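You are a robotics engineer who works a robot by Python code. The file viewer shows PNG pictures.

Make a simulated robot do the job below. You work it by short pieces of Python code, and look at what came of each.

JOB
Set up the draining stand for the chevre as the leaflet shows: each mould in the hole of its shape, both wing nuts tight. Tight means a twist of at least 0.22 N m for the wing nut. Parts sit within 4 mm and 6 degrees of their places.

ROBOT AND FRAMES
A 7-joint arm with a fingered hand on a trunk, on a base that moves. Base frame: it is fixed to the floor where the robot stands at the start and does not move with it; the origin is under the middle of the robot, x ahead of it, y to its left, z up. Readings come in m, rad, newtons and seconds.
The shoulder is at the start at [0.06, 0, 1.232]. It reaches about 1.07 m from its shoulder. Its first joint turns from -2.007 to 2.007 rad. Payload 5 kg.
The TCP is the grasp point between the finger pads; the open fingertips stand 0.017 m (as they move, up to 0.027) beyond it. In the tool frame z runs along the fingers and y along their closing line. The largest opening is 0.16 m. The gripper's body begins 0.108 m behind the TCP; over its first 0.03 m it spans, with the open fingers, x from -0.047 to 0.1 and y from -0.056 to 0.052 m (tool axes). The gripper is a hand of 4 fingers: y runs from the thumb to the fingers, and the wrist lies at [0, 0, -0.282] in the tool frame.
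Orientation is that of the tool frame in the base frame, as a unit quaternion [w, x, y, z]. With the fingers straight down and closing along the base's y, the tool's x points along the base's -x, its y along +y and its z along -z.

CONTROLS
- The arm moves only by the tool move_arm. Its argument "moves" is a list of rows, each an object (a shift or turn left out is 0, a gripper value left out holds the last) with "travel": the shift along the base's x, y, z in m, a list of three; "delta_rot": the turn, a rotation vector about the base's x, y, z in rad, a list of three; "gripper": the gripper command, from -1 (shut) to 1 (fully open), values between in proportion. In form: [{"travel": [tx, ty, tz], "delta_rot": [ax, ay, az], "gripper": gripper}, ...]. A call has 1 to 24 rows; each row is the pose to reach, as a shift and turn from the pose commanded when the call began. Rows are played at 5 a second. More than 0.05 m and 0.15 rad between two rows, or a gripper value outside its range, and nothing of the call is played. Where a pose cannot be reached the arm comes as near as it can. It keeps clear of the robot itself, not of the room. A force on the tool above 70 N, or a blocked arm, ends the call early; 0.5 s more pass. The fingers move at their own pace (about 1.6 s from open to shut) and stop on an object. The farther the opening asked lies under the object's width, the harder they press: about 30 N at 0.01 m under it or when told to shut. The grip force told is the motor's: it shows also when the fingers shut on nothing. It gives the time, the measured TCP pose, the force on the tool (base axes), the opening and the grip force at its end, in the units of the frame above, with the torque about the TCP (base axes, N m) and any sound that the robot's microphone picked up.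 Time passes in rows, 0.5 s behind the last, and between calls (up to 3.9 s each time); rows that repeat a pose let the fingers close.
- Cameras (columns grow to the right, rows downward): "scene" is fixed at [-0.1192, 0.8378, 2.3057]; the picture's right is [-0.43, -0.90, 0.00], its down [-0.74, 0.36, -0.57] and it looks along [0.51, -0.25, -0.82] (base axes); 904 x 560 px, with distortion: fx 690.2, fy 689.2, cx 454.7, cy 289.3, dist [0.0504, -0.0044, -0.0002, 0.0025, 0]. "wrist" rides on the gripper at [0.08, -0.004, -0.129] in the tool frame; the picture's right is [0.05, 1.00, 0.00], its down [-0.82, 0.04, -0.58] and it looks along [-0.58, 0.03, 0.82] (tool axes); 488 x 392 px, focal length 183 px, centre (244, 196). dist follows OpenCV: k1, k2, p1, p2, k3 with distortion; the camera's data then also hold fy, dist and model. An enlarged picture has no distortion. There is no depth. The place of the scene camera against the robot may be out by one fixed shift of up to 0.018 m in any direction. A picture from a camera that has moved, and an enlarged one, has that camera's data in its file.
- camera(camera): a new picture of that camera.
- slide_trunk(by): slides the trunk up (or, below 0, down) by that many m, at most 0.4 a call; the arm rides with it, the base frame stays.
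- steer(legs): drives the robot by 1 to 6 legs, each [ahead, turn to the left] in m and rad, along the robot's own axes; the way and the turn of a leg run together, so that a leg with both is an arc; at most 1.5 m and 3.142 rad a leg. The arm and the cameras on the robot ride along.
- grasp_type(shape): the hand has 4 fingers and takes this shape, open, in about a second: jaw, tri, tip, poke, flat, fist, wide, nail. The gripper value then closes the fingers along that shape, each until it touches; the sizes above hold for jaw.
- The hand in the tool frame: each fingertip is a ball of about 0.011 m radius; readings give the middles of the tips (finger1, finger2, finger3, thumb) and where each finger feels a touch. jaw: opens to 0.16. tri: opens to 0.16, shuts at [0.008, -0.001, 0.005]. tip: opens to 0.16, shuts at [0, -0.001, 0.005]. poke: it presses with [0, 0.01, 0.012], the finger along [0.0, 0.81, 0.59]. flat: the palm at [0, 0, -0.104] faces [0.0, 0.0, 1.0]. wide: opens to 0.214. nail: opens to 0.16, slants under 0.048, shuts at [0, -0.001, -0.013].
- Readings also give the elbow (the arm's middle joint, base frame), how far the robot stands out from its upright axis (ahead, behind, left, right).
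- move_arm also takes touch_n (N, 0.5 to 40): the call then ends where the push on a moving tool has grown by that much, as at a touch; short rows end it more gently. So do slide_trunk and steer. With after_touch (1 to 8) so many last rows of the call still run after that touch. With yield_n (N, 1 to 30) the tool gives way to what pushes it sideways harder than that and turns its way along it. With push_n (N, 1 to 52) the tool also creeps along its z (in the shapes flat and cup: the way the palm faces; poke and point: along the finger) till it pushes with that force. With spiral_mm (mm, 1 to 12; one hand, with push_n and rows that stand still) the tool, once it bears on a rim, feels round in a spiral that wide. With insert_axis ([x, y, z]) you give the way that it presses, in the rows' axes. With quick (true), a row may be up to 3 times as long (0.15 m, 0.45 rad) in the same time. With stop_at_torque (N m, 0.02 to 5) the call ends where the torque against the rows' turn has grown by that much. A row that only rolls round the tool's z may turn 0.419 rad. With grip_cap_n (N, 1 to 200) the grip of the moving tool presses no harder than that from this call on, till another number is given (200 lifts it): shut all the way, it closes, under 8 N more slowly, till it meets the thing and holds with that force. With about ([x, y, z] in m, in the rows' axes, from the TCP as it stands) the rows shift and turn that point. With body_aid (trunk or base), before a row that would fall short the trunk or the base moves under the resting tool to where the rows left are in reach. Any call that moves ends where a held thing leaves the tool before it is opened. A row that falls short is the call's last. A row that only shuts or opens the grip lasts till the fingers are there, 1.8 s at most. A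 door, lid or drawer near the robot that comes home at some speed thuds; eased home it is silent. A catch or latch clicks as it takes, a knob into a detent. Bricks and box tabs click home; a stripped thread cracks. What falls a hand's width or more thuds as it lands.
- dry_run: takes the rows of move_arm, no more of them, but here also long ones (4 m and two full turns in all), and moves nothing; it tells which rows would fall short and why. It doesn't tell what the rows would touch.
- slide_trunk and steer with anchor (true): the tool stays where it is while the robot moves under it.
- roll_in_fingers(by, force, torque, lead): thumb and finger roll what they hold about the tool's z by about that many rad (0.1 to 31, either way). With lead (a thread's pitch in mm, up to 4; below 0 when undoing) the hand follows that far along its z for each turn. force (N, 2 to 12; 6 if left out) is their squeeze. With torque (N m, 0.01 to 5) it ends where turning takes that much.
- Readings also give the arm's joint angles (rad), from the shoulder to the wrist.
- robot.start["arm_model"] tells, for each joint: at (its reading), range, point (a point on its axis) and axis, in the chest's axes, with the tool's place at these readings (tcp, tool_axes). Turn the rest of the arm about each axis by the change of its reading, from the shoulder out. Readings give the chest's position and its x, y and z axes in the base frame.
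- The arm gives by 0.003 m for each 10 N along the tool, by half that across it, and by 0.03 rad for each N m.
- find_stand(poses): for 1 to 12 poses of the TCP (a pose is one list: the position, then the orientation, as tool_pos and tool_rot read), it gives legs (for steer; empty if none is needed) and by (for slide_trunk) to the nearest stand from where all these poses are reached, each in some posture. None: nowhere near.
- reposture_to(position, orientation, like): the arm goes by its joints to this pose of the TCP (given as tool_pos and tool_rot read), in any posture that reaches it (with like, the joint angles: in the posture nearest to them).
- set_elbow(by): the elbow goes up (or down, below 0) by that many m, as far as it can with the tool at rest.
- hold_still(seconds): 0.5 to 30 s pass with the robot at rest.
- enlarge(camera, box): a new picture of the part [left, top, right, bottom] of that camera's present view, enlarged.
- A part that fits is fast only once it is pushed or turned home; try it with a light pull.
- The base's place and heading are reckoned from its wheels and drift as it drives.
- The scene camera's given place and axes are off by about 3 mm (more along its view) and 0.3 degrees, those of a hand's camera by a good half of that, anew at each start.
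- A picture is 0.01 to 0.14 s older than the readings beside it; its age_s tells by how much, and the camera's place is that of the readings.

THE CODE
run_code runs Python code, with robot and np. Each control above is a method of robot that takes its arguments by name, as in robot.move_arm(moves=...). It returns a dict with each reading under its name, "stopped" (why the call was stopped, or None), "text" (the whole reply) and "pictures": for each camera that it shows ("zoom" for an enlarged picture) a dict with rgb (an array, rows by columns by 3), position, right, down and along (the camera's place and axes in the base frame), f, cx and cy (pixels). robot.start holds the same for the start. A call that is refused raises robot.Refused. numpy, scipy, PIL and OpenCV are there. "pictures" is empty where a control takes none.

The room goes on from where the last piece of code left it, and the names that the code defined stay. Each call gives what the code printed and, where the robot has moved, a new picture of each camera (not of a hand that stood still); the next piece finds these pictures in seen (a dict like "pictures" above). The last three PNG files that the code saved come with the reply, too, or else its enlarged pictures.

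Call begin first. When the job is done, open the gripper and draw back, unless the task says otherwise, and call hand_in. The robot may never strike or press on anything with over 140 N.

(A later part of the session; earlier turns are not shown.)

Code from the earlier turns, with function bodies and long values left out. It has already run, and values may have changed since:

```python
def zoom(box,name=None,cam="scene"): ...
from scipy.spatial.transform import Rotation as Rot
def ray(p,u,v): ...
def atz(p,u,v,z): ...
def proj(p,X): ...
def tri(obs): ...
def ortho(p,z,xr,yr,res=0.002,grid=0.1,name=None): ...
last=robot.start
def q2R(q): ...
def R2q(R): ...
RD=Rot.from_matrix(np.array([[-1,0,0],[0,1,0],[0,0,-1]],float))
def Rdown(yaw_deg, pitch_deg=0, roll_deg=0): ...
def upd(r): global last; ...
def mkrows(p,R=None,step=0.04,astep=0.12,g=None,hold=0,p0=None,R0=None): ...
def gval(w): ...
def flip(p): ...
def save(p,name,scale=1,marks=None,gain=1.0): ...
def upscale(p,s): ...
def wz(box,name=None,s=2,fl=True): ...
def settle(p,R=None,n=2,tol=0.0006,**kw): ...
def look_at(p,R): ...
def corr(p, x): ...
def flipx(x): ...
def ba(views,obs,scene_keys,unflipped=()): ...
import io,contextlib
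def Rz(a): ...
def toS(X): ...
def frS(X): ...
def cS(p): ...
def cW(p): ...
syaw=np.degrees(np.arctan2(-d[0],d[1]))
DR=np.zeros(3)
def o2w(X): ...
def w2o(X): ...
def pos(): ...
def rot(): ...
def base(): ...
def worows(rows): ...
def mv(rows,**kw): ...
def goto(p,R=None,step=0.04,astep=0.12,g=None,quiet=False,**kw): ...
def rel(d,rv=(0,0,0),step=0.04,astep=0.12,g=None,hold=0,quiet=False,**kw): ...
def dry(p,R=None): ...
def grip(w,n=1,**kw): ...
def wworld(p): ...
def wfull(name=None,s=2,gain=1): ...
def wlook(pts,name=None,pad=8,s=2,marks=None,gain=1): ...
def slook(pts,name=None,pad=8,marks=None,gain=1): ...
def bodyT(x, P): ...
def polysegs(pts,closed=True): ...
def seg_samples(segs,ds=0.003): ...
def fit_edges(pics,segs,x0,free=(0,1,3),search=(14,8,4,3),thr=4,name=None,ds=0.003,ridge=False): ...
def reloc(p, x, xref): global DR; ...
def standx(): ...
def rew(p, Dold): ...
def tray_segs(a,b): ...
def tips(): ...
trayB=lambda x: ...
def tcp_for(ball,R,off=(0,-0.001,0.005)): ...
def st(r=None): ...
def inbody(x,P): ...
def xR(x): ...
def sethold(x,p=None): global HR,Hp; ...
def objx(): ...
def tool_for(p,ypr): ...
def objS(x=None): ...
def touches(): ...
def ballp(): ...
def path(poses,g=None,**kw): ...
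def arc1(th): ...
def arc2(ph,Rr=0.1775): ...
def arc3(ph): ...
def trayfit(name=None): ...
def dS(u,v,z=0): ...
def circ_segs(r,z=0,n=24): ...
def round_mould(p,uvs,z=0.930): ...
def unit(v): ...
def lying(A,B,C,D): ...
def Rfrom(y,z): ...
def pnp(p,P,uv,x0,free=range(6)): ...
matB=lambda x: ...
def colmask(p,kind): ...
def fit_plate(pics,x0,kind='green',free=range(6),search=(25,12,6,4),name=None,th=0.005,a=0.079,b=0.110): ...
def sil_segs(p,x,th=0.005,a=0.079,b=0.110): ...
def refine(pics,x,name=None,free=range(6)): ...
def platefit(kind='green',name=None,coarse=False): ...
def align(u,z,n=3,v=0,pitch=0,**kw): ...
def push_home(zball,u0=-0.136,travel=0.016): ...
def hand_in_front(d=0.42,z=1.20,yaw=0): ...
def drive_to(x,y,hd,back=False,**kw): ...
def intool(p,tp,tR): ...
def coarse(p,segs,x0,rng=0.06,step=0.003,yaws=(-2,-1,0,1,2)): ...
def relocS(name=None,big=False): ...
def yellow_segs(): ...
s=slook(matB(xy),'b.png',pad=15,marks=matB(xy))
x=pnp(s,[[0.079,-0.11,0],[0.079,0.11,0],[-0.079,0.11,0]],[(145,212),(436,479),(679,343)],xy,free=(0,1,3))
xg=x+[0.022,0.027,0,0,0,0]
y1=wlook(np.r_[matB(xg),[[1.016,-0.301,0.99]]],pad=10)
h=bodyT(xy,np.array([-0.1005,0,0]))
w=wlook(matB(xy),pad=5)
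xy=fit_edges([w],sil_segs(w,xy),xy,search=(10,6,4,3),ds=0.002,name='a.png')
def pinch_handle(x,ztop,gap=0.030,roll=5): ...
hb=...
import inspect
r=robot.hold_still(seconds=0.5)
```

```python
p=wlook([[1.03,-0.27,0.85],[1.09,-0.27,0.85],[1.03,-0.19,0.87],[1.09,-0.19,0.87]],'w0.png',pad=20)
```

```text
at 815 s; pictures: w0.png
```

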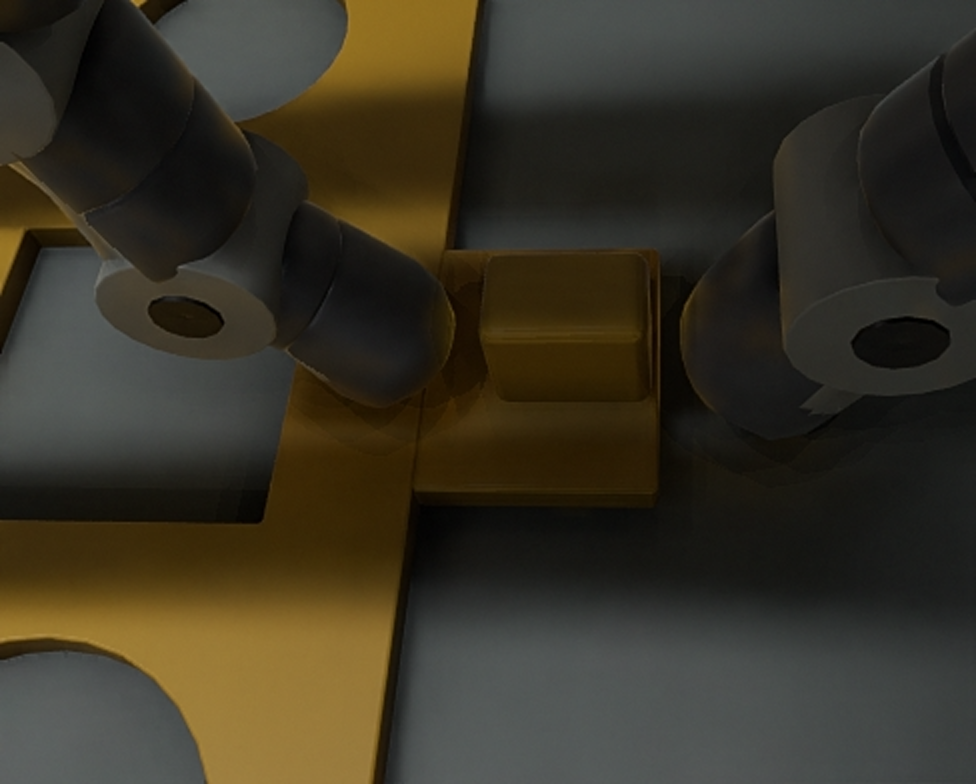

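```python
rel([0.0012,0.001,0.0008],quiet=True);st()
print(inbody(xy,ballp()))
grip(0.022,grip_cap_n=200);print(touches());grip(0.0,n=3);print(touches())
sethold(xy)
rel([0,0,0.025],step=0.005,hold=2)
w=platefit('yellow','w0.png',coarse=True)
print(objx())
wfull('w1.png')
```

```text
t 815.6 pos [ 1.0628 -0.2355  0.8734] S [ 0.3478 -0.2747] ypr [9.7 0.  5. ] Fs [-0.6  0.9  0.4] Ms [ 0.02  0.02 -0.01] gap 0.0296 gf 0.1  
[-0.1013  0.0008  0.0133]
t 816.7 pos [ 1.0628 -0.2355  0.8729] S [ 0.3478 -0.2747] ypr [9.7 0.  5. ] Fs [ 0.  -0.4  0.3] Ms [ 0.01 -0.01  0.02] gap 0.0233 gf 6.3  {'touch': [None, [-0.0002, 0.0102, 0.0042], None, [0.0008, -0.0124, 0.0041]]}
[None, [1.0612, -0.2251, 0.8696], None, [1.064, -0.2475, 0.8677]]
t 817.7 pos [ 1.0633 -0.2366  0.873 ] S [ 0.3481 -0.2758] ypr [9.7 0.  5. ] Fs [ 0.1 -0.2 -0.1] Ms [-0.03 -0.02 -0.03] gap 0.0221 gf 30.2  {'touch': [None, [0.0, 0.0116, 0.0039], None, [0.0001, -0.0102, 0.0035]]}
[None, [1.0613, -0.2249, 0.8701], None, [1.0648, -0.2464, 0.8686]]
hold [-0.0002  0.1     0.0267] [90.15  4.95 -0.02]
t 819.3 pos [ 1.0644 -0.2353  0.899 ] S [ 0.3494 -0.2746] ypr [9.7 0.2 4.8] Fs [ 0.3 -0.2 -1.4] Ms [-0.1   0.01 -0.02] gap 0.0214 gf 30.1  {'touch': [None, [-0.0003, 0.0104, 0.0041], None, [0.0006, -0.011, 0.0035]]}
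 n 239 of 336 inl 232 med 0.17 S [ 0.3425 -0.1743  0.8772 93.5066  3.4722  0.2622]
[ 1.0465 -0.1364  0.8772 99.7892  3.4722  0.2622]
at 819 s; pictures: scene, wrist, w0.png, w1.png
```

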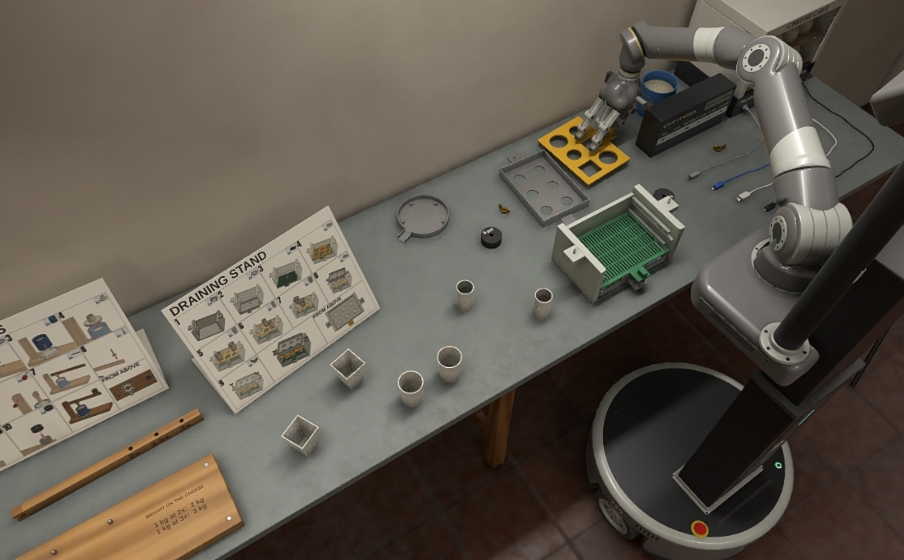

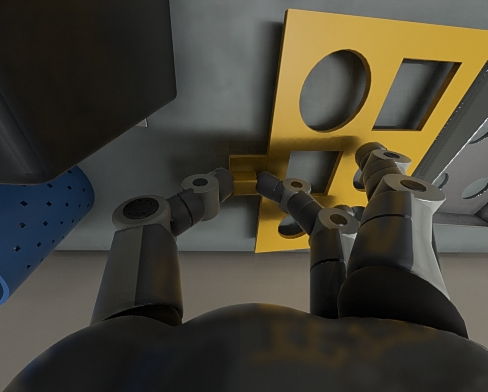

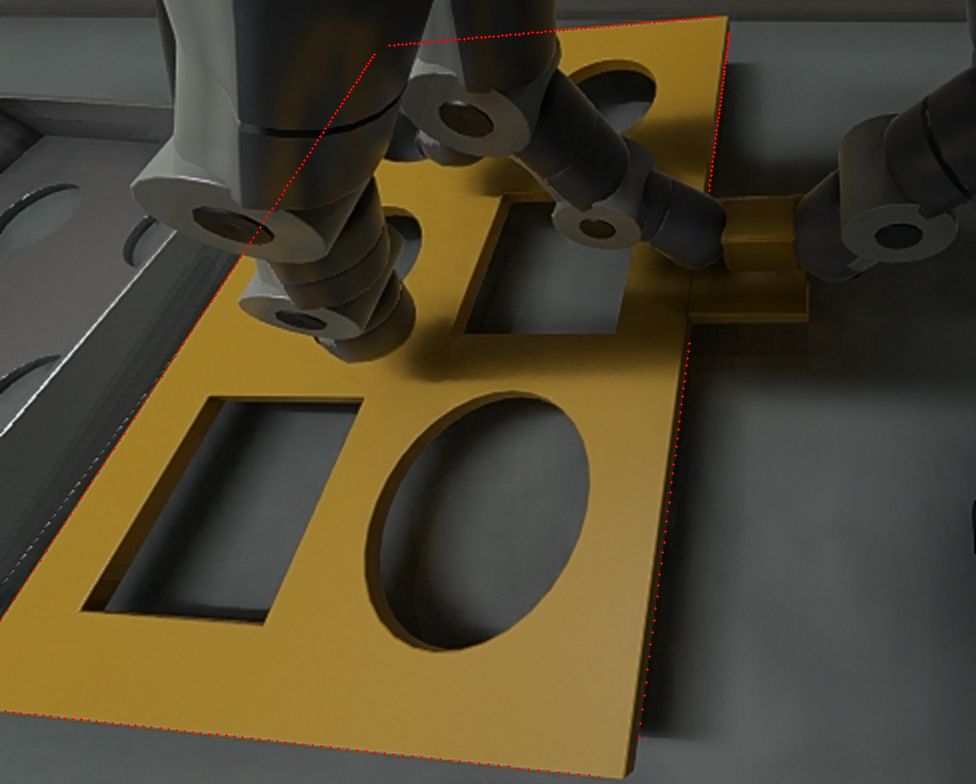

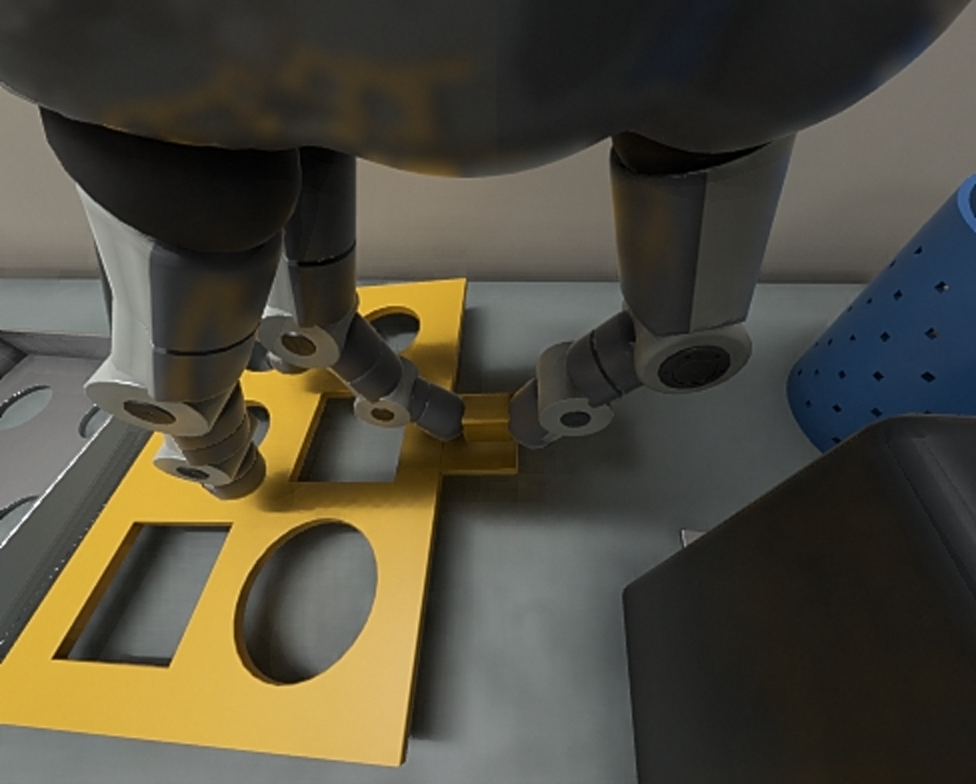

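```python
p=pos();goto([p[0]-0.005,p[1],1.12],step=0.015)
w=platefit('yellow')
goto([0.86,-0.20,1.12],step=0.015)
w=platefit('yellow','w0.png')
print(last['joint angles'],last['elbow'])
```

```text
t 822.9 pos [ 1.0614 -0.237   1.12  ] S [ 0.3462 -0.276 ] ypr [9.7 0.2 4.8] Fs [ 0.1  0.2 -1.1] Ms [-0.08 -0.02 -0.02] gap 0.0212 gf 29.5  {'touch': [None, [0.0004, 0.0115, 0.0041], None, [0.0004, -0.011, 0.0033]]}
 n 249 of 336 inl 242 med 0.14 S [ 0.3384 -0.1756  1.0968 93.536   4.3847  0.3322]
t 826.2 pos [ 0.8553 -0.1981  1.1197] S [ 0.1457 -0.2148] ypr [9.7 0.  4.8] Fs [ 0.1  0.1 -0.4] Ms [-0.12 -0.01 -0.02] gap 0.0211 gf 30.4  {'touch': [None, [0.001, 0.0105, 0.0035], None, [0.0004, -0.011, 0.0035]]}
 n 207 of 336 inl 172 med 0.23 S [ 0.1381 -0.1143  1.0973 93.6012  5.4888  0.425 ]
[1.025, 0.463, 0.923, 1.866, -0.663, 1.203, -1.883] [0.432, -0.2891, 1.5713]
at 826 s; pictures: scene, wrist, w0.png
```

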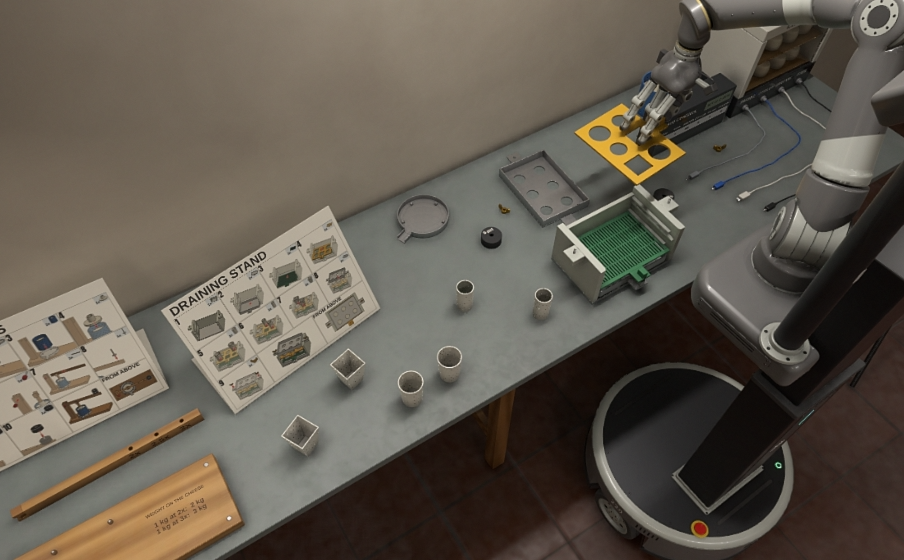

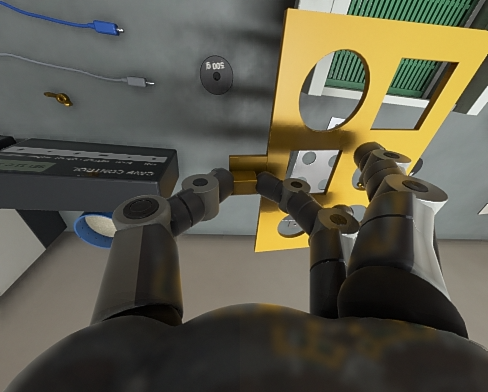

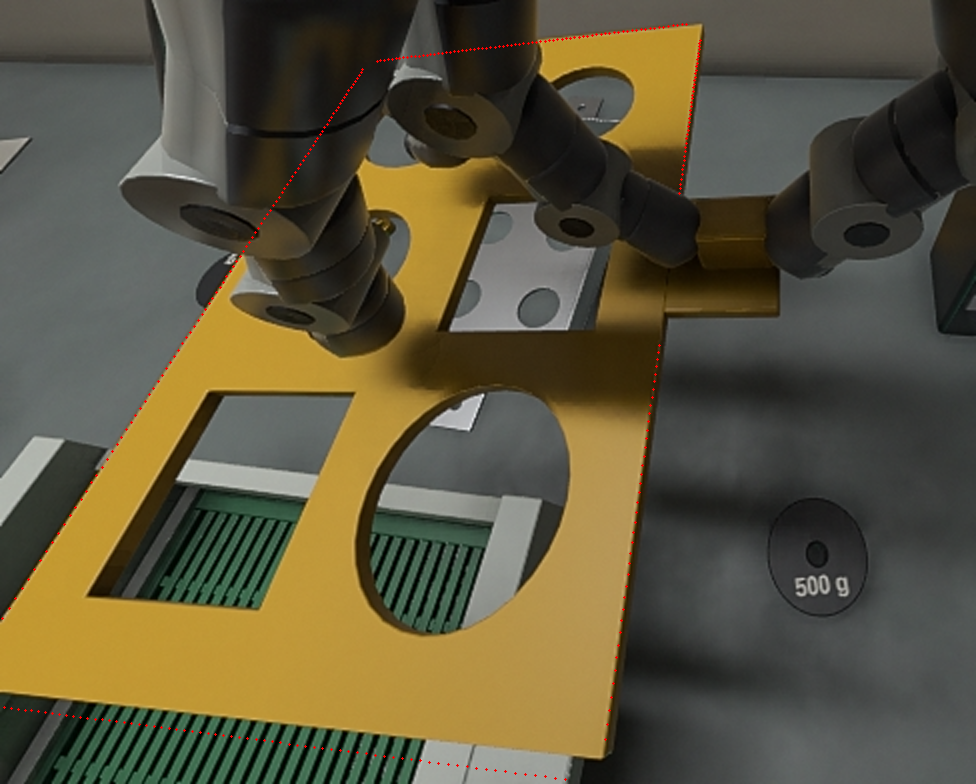

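```python
w=platefit('yellow',coarse=True);print(Hp,(RD*HR).as_euler('ZYX',degrees=True), inbody(objx(),ballp()))
upd(robot.hold_still(seconds=1.0));st()
w=platefit('yellow','w0.png',coarse=True);print(Hp,(RD*HR).as_euler('ZYX',degrees=True), inbody(objx(),ballp()))
wlook([pos()+[0.02,0.03,-0.02],pos()+[-0.02,-0.03,0.02]],'w1.png',gain=1.6)
```

```text
n 242 of 336 inl 223 med 0.32 S [ 0.1406 -0.1135  1.096  93.7687  4.986   0.6596]
[-0.001   0.099   0.0322] [90.3969  9.824   0.6509] [-0.1032  0.0018  0.0097]
t 827.2 pos [ 0.8555 -0.1981  1.1196] S [ 0.1459 -0.2148] ypr [9.7 0.2 4.8] Fs [ 0.2 -0.  -1.4] Ms [-0.15  0.05  0.01] gap 0.0211 gf 30.4  {'touch': [None, [0.0002, 0.0114, 0.0039], None, [-0.0003, -0.0109, 0.0041]]}
 n 245 of 336 inl 221 med 0.34 S [ 0.141  -0.1136  1.096  93.7005  4.8998  0.5513]
[-0.0012  0.099   0.0321] [90.3131  9.7483  0.421 ] [-0.1031  0.0018  0.0097]
at 827 s; pictures: scene, wrist, w0.png, w1.png
```

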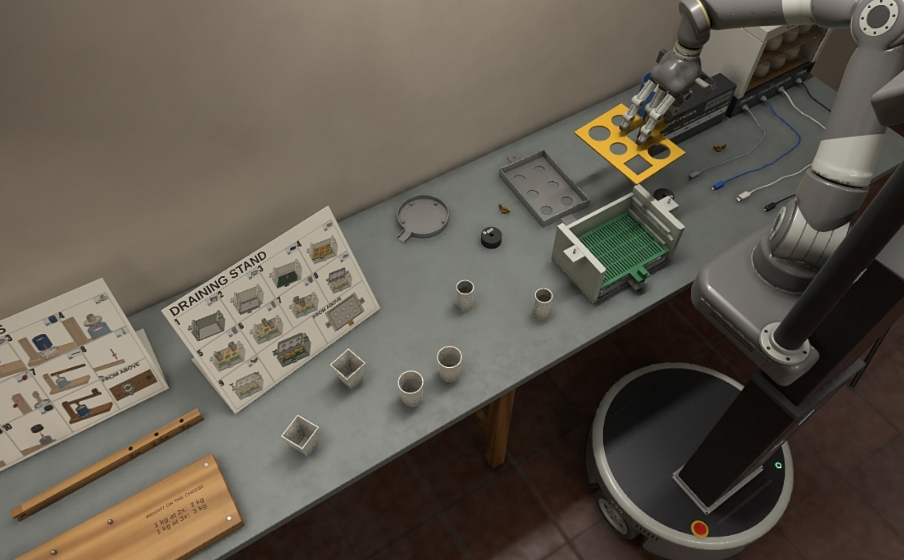

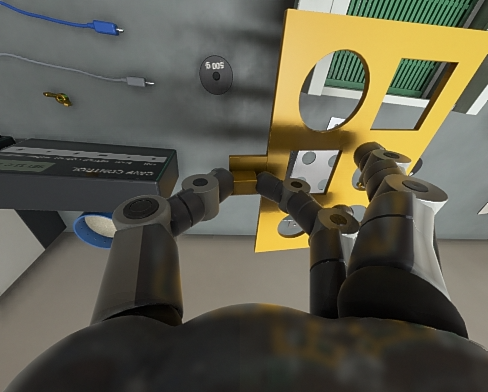

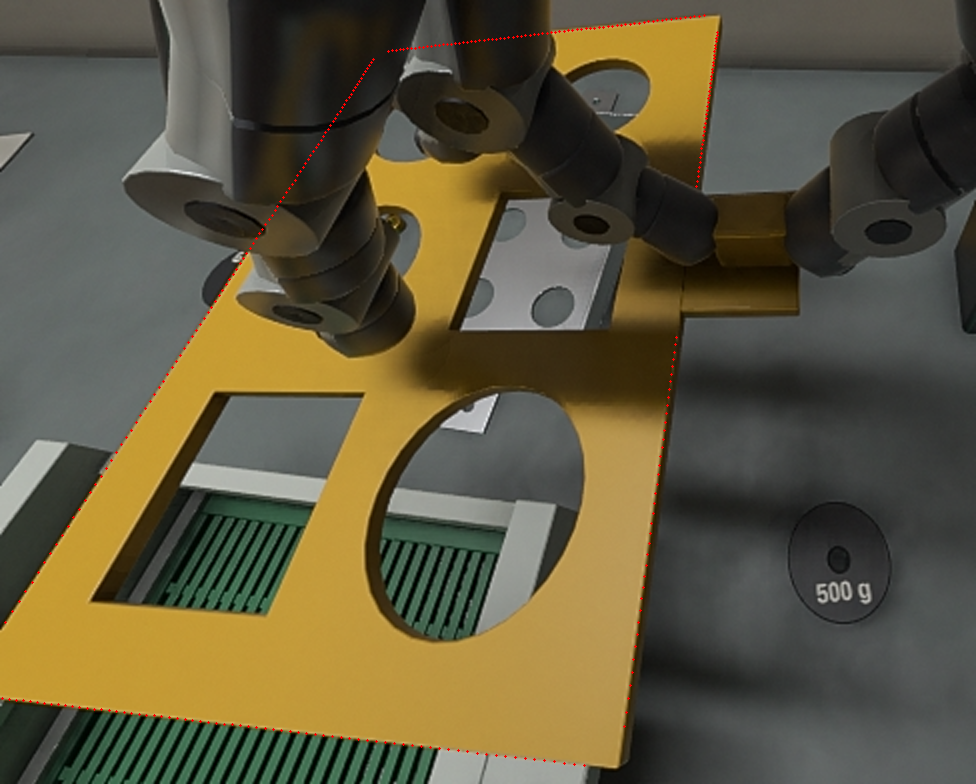

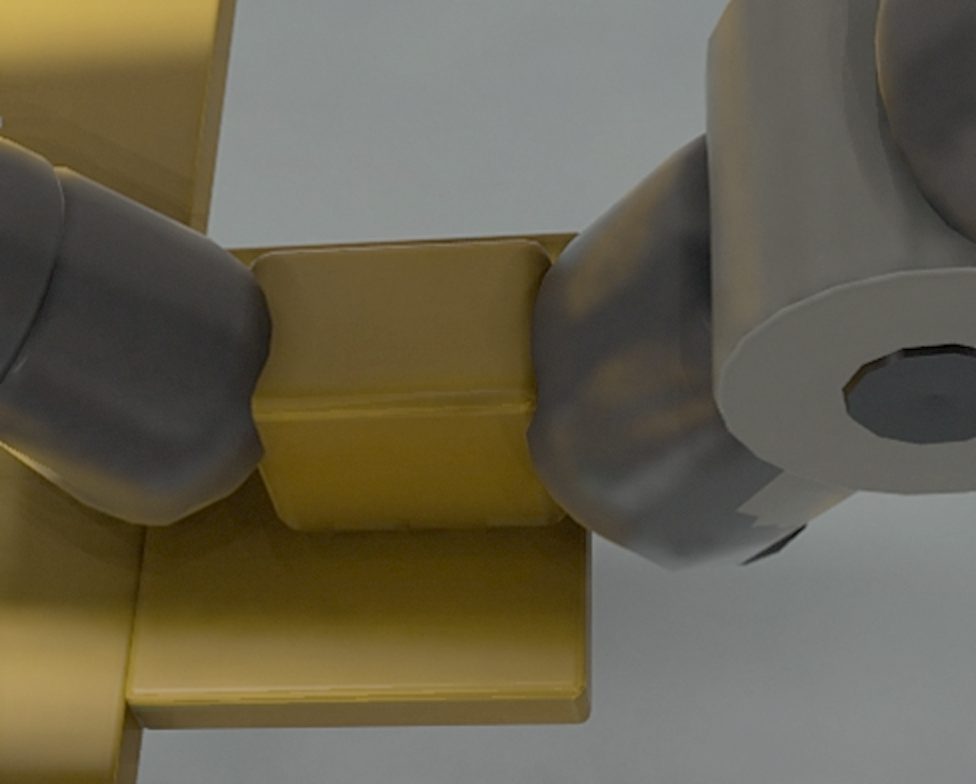

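```python
p,R=tool_for([0.90,-0.12,1.10],[syaw,0,0]);print(p,(R*RD.inv()).as_euler('ZYX',degrees=True))
goto(p,R,step=0.012,astep=0.07)
w=platefit('yellow','w0.png',coarse=True);print(Hp,(RD*HR).as_euler('ZYX',degrees=True), inbody(objx(),ballp()))
print(last['joint angles'],last['elbow'])
s=slook(matB(objx()),pad=10)
xs_=fit_plate([s],objx(),'yellow',free=(0,1,3));xs_=refine([s],xs_,'s0.png',free=(0,1,3));off0=xs_-objx();print(off0)
```

```text
[ 0.7974 -0.1294  1.1148] [-84.026   -0.368    9.7504]
t 832.6 pos [ 0.7999 -0.1311  1.1135] S [ 0.0979 -0.1421] ypr [-83.9  -0.4   9.7] Fs [-1.6 -0.6 -1.7] Ms [0.04 0.16 0.03] gap 0.0208 gf 30.0  {'touch': [None, [-0.0003, 0.0113, 0.0038], None, [0.0004, -0.0111, 0.0043]]}
 n 245 of 336 inl 219 med 0.28 S [ 0.1983 -0.1428  1.1012  0.1485 -1.3812  0.1094]
[-0.0003  0.0969  0.0291] [90.3334  8.3523  0.5416] [-0.1004  0.001   0.0096]
[0.803, 0.103, 0.747, 2.208, -0.325, 0.801, -0.138] [0.3519, -0.1839, 1.6152]
plate [ 0.9011 -0.1178  1.1012  6.4181 -1.3812  0.1094] n [260] inl 176 med 0.46
fit [ 0.9014 -0.1178  1.1012  5.8804 -1.3812  0.1094] n 271 of 336 inl 172 med 0.83
[ 0.0016  0.003   0.     -0.5507  0.      0.    ]
at 833 s; pictures: scene, wrist, w0.png, s0.png
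```

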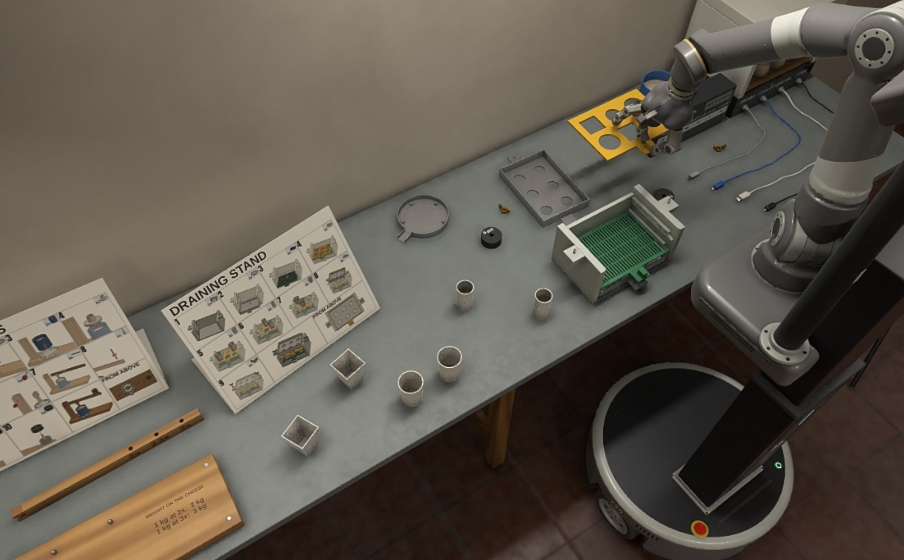

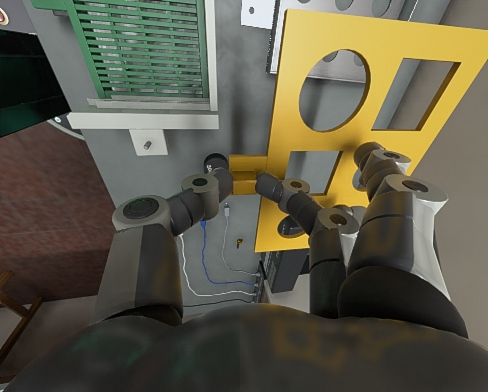

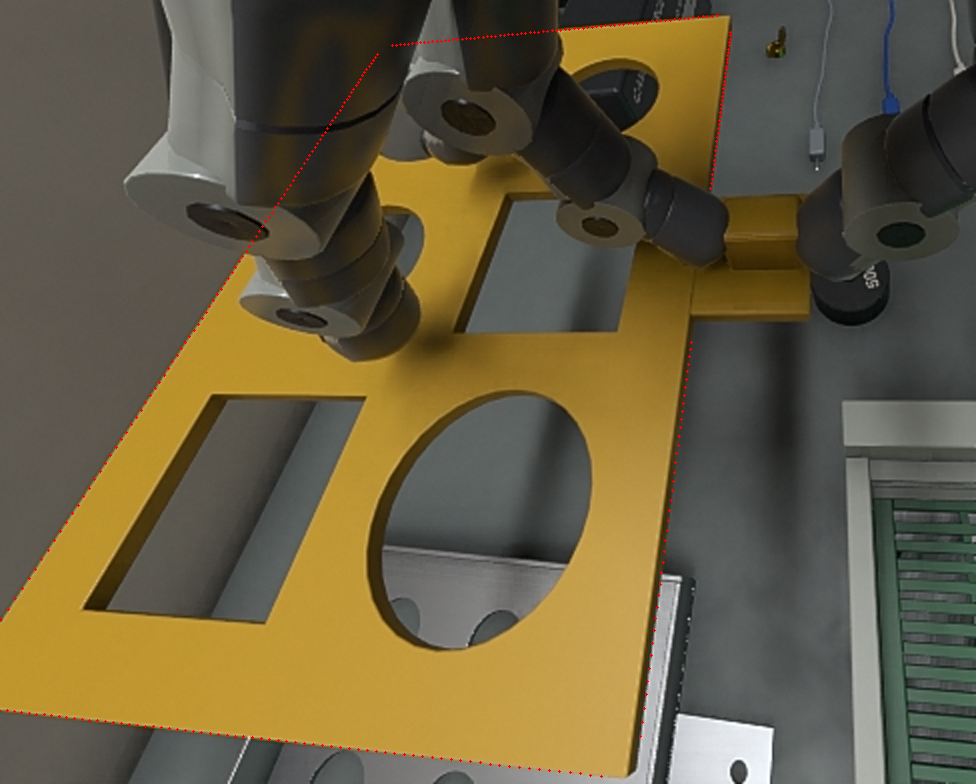

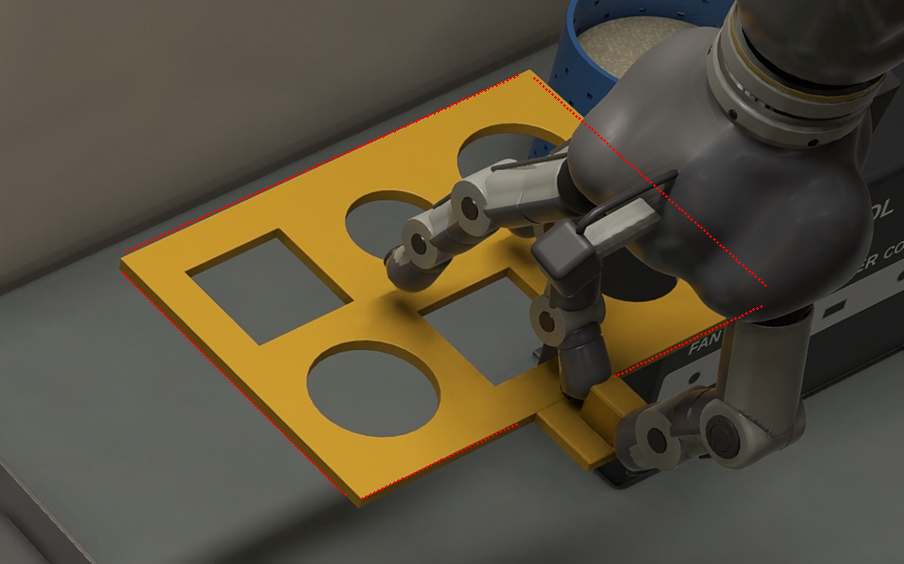

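```python
r=upd(robot.steer(legs=[[-0.25,0]]));print(r['stopped'],base());st()
w=platefit('yellow',coarse=True);print(Hp,(RD*HR).as_euler('ZYX',degrees=True))
s=slook(matB(objx()),pad=25)
xs_=fit_plate([s],objx(),'yellow',free=(0,1,3),search=(60,25,12,6,4));xs_=refine([s],xs_,'s0.png',free=(0,1,3));print(xs_-objx())
wfull('w1.png')
```

```text
None [ 0.0642 -0.209   9.1127]
t 834.4 pos [ 0.5649 -0.1678  1.1136] S [-0.1397 -0.1528] ypr [-83.7  -0.3   9.8] Fs [ 0.3 -0.9 -1.5] Ms [-0.01  0.15 -0.01] gap 0.0208 gf 29.9  {'touch': [None, [0.0002, 0.0108, 0.0038], None, [0.0, -0.0111, 0.0046]]}
 n 241 of 336 inl 234 med 0.3 S [-0.0383 -0.1537  1.1005  0.1302 -0.9124  0.0605]
[-0.0007  0.0976  0.0302] [90.15    8.9065  0.3994]
plate [ 0.6632 -0.1561  1.1005  6.4556 -0.9124  0.0605] n [264] inl 159 med 0.75
fit [ 0.6631 -0.1567  1.1005  6.2992 -0.9124  0.0605] n 292 of 336 inl 225 med 0.69
[-0.0026  0.0008  0.     -0.1136  0.      0.    ]
at 834 s; pictures: scene, wrist, s0.png, w1.png
```

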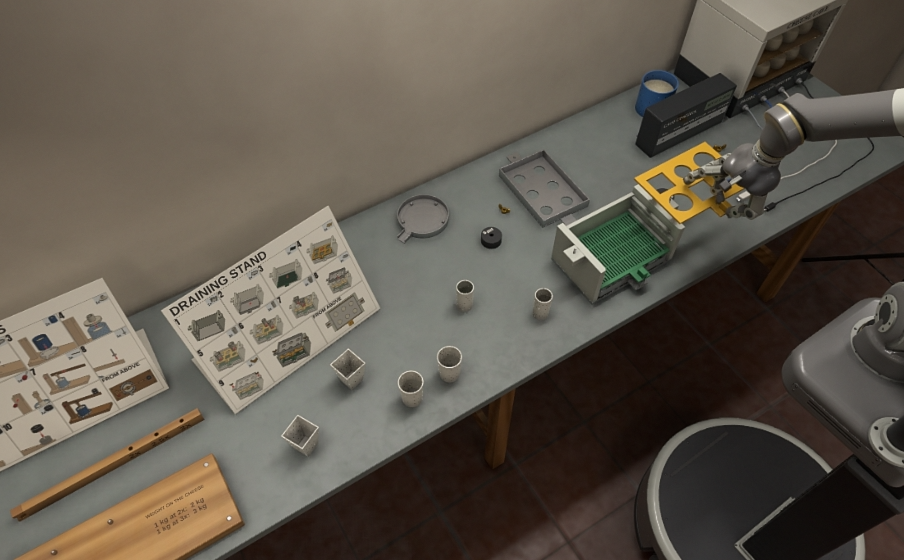

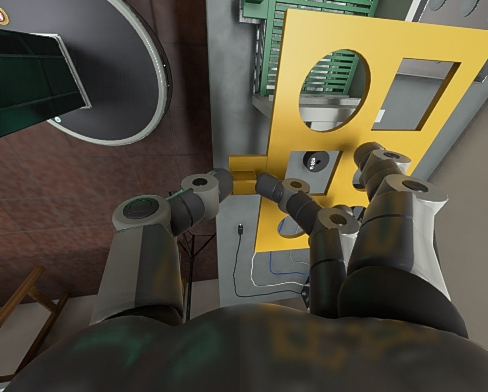

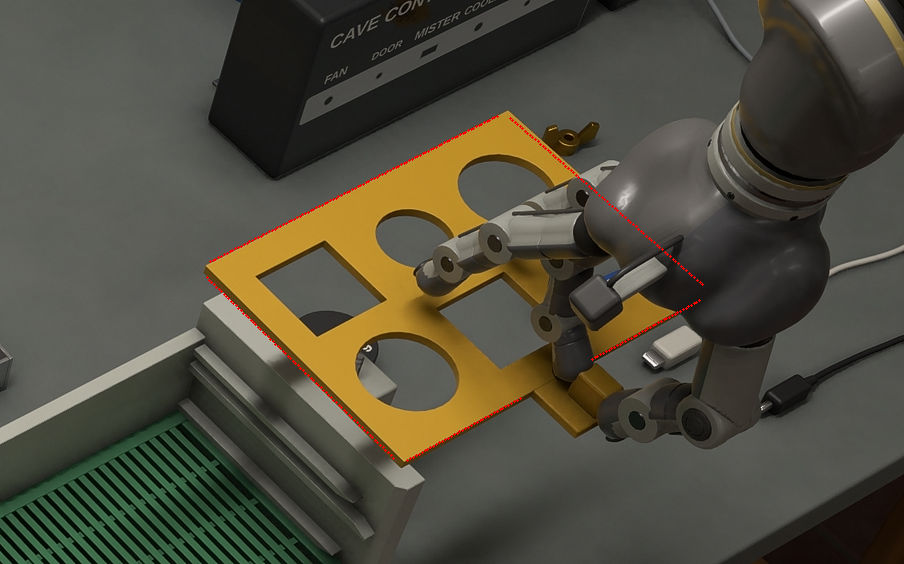

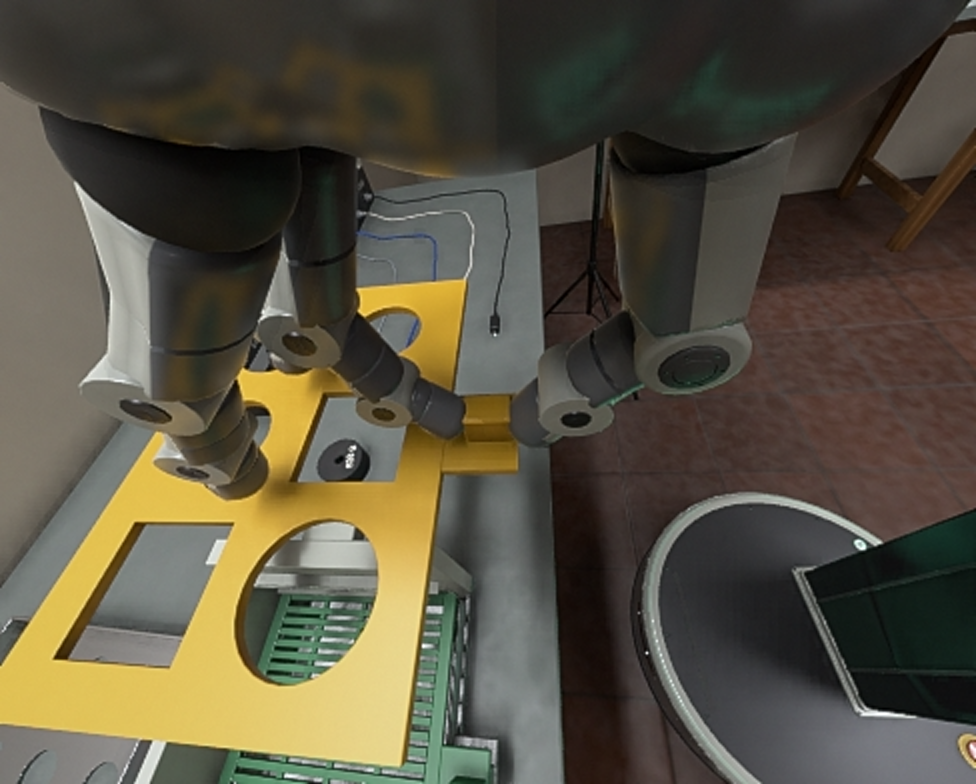

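```python
reloc(None,objx(),np.r_[xs_[:3],objx()[3:]])
p,R=tool_for(frS([-0.195,0,1.10]),[syaw,0,0]);print(p);print(dry(p,R))
p2,R2=tool_for(frS([-0.195,0,0.9573]),[syaw,0,0]);print(dry(p2,R2))
goto(p,R,step=0.015)
goto(p2,R2,step=0.01,touch_n=4)
w=platefit('yellow',coarse=True)
align(-0.180,0.9573)
w=platefit('yellow','w0.png')
s=slook(matB(objx()),pad=25)
xs_=fit_plate([s],objx(),'yellow',free=(0,1,3),search=(25,12,6,4));xs_=refine([s],xs_,'s0.png',free=(0,1,3));print(xs_-objx(),objS(xs_))
```

```text
DR [ 0.0775  0.0064 -0.2265]
[ 0.3926 -0.0319  1.1147]
dry: every row is in reach
{'stopped': None, 'text': 'every row is in reach\nfingertips at the last pose, as now bent (base frame): [[0.403, 0.003, 1.126], [0.332, -0.035, 1.113], [0.409, -0.056, 1.125], [0.293, -0.039, 1.109]]', 'every row is in reach': '', 'fingertips at the last pose, as now bent (base frame)': [[0.403, 0.003, 1.126], [0.332, -0.035, 1.113], [0.409, -0.056, 1.125], [0.293, -0.039, 1.109]], 'pictures': {}}
dry: would fall short: row 2 (row 2: joint 4 at its end (1 is at the shoulder); short by 0.055 m and 0.0 rad; the last pose is in reach with the trunk moved by -0.1 m; with body_aid the robot looks for a place from which the rows are in reach)
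{'stopped': None, 'text': 'would fall short: row 2 (row 2: joint 4 at its end (1 is at the shoulder); short by 0.055 m and 0.0 rad; the last pose is in reach with the trunk moved by -0.1 m; with body_aid the robot looks for a place from which the rows are in reach)\nfingertips at the last pose, as now bent (base frame): [[0.403, 0.003, 0.983], [0.332, -0.035, 0.971], [0.409, -0.056, 0.983], [0.293, -0.039, 0.967]]', 'would fall short': 'row 2 (row 2: joint 4 at its end (1 is at the shoulder); short by 0.055 m and 0.0 rad; the last pose is in reach with the trunk moved by -0.1 m; with body_aid the robot looks for a place from which the rows are in reach)', 'fingertips at the last pose, as now bent (base frame)': [[0.403, 0.003, 0.983], [0.332, -0.035, 0.971], [0.409, -0.056, 0.983], [0.293, -0.039, 0.967]], 'pictures': {}}
t 837.8 pos [ 0.3913 -0.0302  1.1146] S [-0.2972  0.0029] ypr [-83.9  -0.1   8.8] Fs [ 0.2 -0.5 -1.1] Ms [ 0.05  0.14 -0.01] gap 0.0209 gf 30.4  {'touch': [None, [-0.0003, 0.0113, 0.0037], None, [-0.0003, -0.0125, 0.0036]]}
t 840.4 pos [ 0.3923 -0.0304  1.0579] S [-0.2962  0.0026] ypr [-83.9  -0.4   8.8] Fs [ 0.1  0.9 -1.9] Ms [-0.01  0.12 -0.01] gap 0.0209 gf 30.0  {'touch': [None, [-0.0004, 0.0104, 0.0045], None, [-0.0005, -0.012, 0.0036]], 'out of reach, approached as far as the arm can': 'row 7 (row 7: joint 4 at its end (1 is at the shoulder); short by 0.01 m and 0.0 rad)'}
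 n 168 of 336 inl 160 med 0.15 S [-0.1975 -0.0005  1.0452 -0.0146 -1.846   0.0085]
aligned [-0.18   -0.0004  0.9561  0.3794  0.1849  0.0216]
 n 167 of 336 inl 151 med 0.29 S [-0.177  -0.0021  0.9539  1.1711 -0.4196  0.8381]
plate [ 0.5131 -0.0164  0.9539  7.2395 -0.4196  0.8381] n [166] inl 160 med 0.17
fit [ 0.5128 -0.02    0.9539  7.0248 -0.4196  0.8381] n 272 of 336 inl 259 med 0.18
[ 0.0015  0.0021  0.     -0.4289  0.      0.    ] [-0.1753 -0.0002  0.9539  0.7422 -0.4196  0.8381]
at 844 s; pictures: scene, wrist, w0.png, s0.png
```

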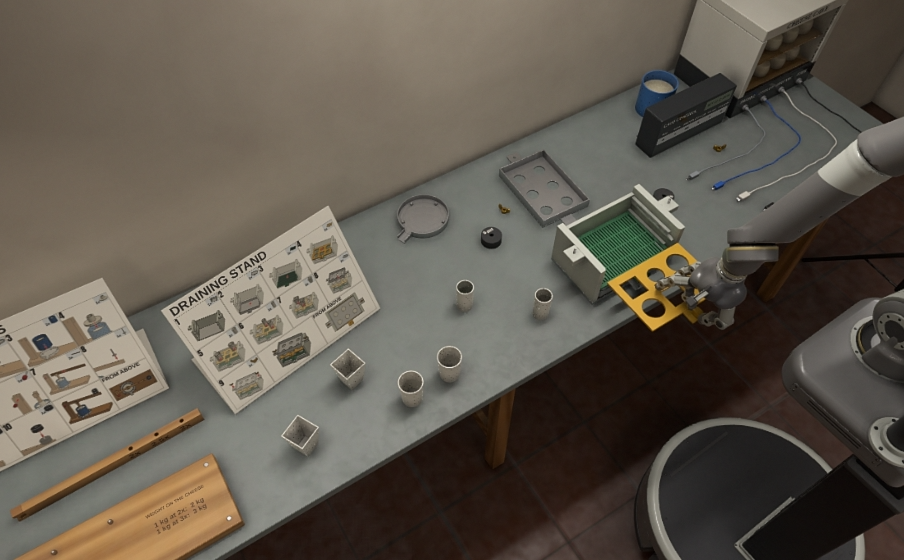

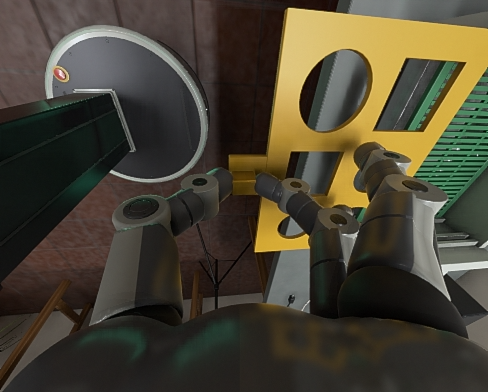

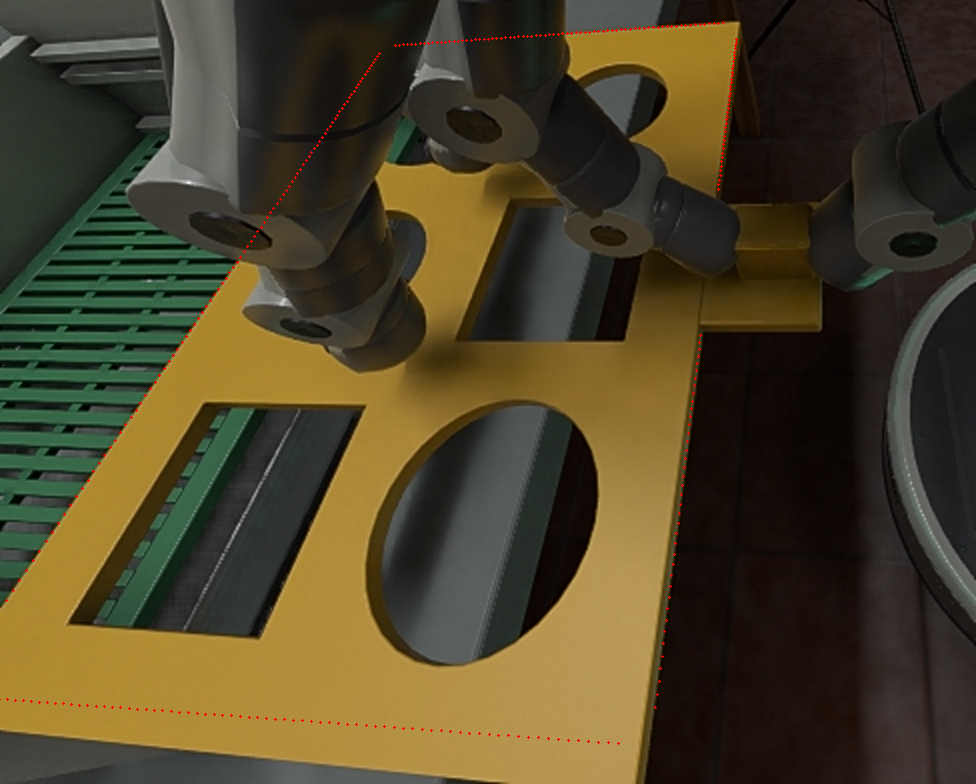

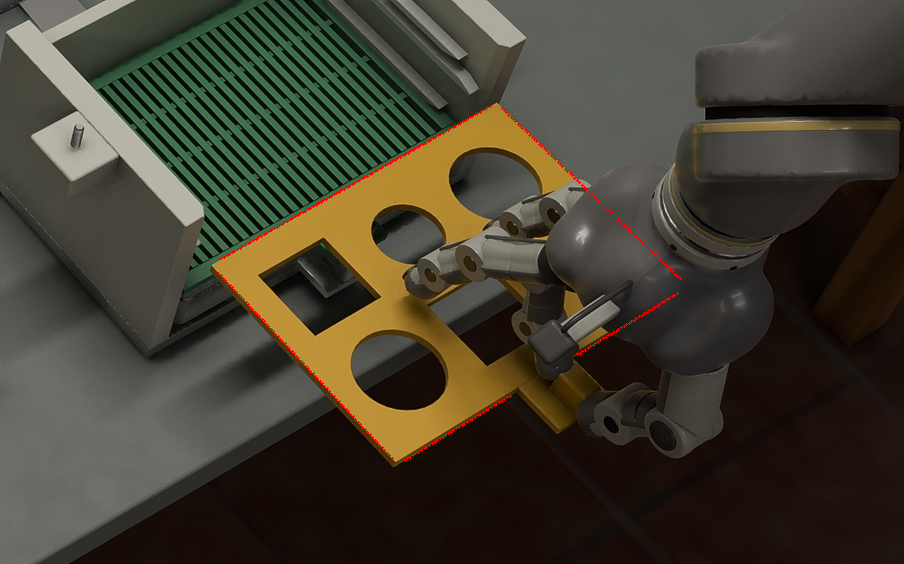

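```python
def pf2(name=None,sname=None):
    x=objx();w=wlook(matB(x),pad=14)
    with contextlib.redirect_stdout(io.StringIO()) as f:
        x=fit_plate([w],x,'yellow',search=(50,25,12,6,4));x=refine([w],x,name);sethold(x)
        s=slook(matB(x),pad=25)
        xs_=fit_plate([s],x,'yellow',free=(0,1,3),search=(25,12,6,4));xs_=refine([s],xs_,sname,free=(0,1,3))
    L=f.getvalue().split('\n');print(L[1].split(']')[-1],L[2]);print('wrist',objS(),'\nscene',objS(xs_));return w,s
w,s=pf2('w0.png')
print(last['joint angles'],last['chest position'])
wlook([frS([-0.11,-0.11,0.94]),frS([-0.03,-0.11,0.97]),frS([-0.11,-0.09,0.97])],'w1.png',marks=[frS([-0.084,-0.1118,0.9513]),frS([-0.084,-0.1118,0.9635]),frS([-0.06,-0.104,0.9513])],gain=1.5)
```

```text
n 157 of 336 inl 133 med 0.3 hold [0.0007 0.0911 0.0254] [89.86  5.32  0.53]
wrist [-0.1846  0.003   0.9579  0.0768 -1.483   0.1436] 
scene [-0.1777  0.0017  0.9579  0.5994 -1.483   0.1436]
[0.19, 0.286, 0.642, 2.539, -0.829, 0.405, 1.051] [-0.0149, -0.2146, 1.2365]
at 844 s; pictures: w0.png, w1.png
```

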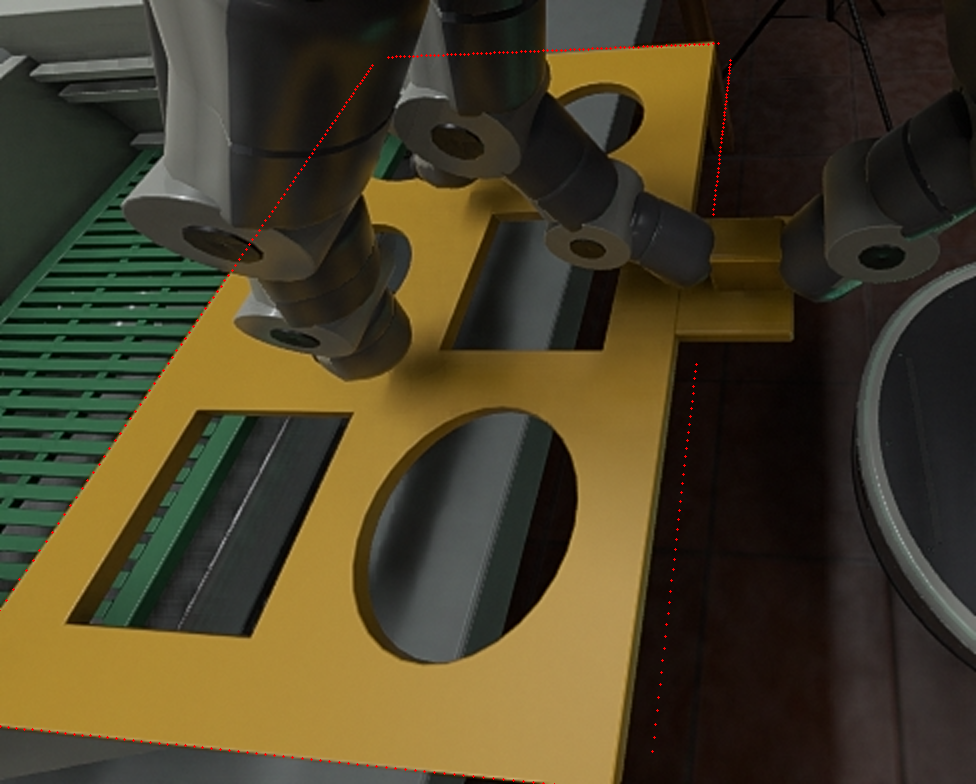

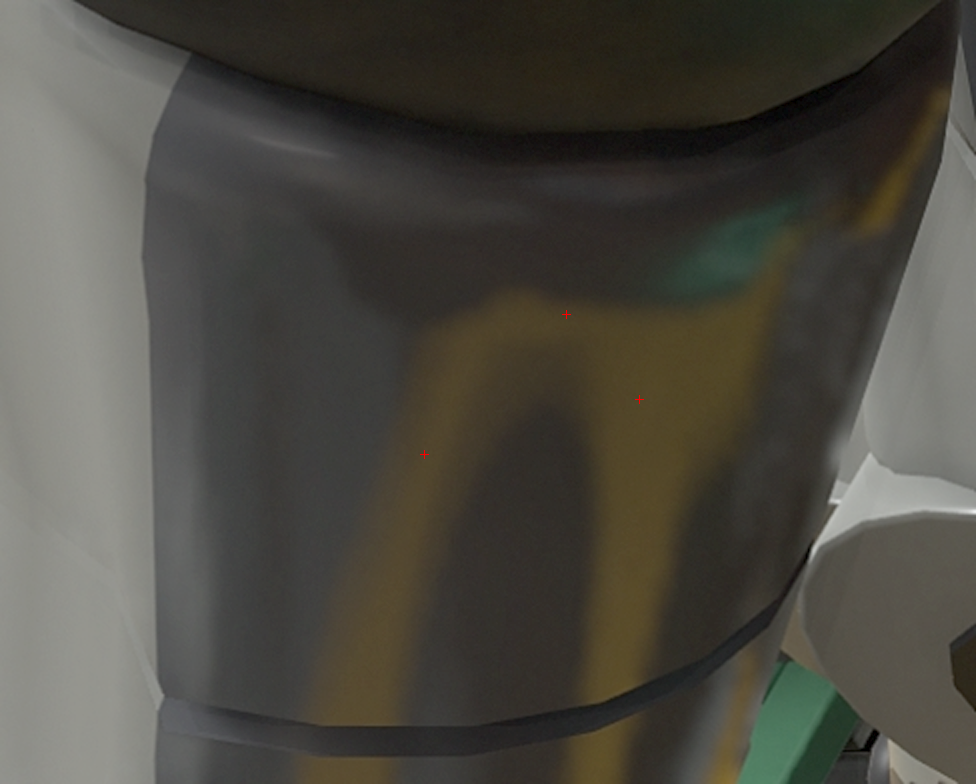

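```python
def sq_segs(c,a,z=0): return polysegs([[c[0]+i*a,c[1]+j*a,z] for i,j in((1,1),(-1,1),(-1,-1),(1,-1))])
def ci_segs(c,r,z=0,n=24): return polysegs([[c[0]+r*np.cos(t),c[1]+r*np.sin(t),z] for t in np.arange(n)*2*np.pi/n])
HOLES={'bigF':(-0.034,0.068),'sqF':(-0.034,0),'smallF':(-0.034,-0.068),'sqB':(0.034,0.068),'smallB':(0.034,0),'bigB':(0.034,-0.068)}
hole_segs=[]
for k,c in HOLES.items():
    hole_segs+= sq_segs(c,0.0248) if k[:2]=='sq' else ci_segs(c,0.0273 if k[0]=='b' else 0.0215)
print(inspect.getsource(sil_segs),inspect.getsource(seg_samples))
Hp=np.array([-0.0007,0.0976,0.0302]);HR=RD.inv()*Rot.from_euler('ZYX',[90.15,8.9,0.4],degrees=True)
def pf3(name=None,sname=None,search=(14,8,4,3)):
    x=objx();w=wlook(matB(x),pad=14)
    x=fit_edges([w],sil_segs(w,x)+hole_segs,x,free=range(6),search=search,name=name,ds=0.002,thr=5);sethold(x)
    s=slook(matB(x),pad=25)
    xs_=fit_edges([s],sil_segs(s,x)+hole_segs,x,free=(0,1,3),search=(14,8,4,3),name=sname,ds=0.002,thr=5)
    print('wrist',objS(),'\nscene',objS(xs_));return w,s
w,s=pf3('w0.png','s0.png')
```

```text
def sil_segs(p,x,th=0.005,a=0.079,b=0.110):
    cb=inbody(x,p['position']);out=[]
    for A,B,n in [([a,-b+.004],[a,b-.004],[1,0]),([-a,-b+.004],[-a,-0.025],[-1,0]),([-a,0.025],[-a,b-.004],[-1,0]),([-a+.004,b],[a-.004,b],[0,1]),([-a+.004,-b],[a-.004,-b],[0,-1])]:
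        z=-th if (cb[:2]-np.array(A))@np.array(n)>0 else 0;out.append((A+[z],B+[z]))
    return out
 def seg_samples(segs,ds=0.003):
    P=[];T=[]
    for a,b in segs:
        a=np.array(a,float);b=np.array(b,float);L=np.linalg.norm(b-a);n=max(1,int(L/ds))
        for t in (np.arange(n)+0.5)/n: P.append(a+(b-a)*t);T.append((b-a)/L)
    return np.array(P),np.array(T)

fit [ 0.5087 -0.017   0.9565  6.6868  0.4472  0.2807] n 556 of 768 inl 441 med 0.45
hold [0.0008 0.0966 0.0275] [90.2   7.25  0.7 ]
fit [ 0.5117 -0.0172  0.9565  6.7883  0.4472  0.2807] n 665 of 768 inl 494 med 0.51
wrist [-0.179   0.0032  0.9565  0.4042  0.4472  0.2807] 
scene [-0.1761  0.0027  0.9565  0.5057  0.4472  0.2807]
at 844 s; pictures: w0.png, s0.png
```

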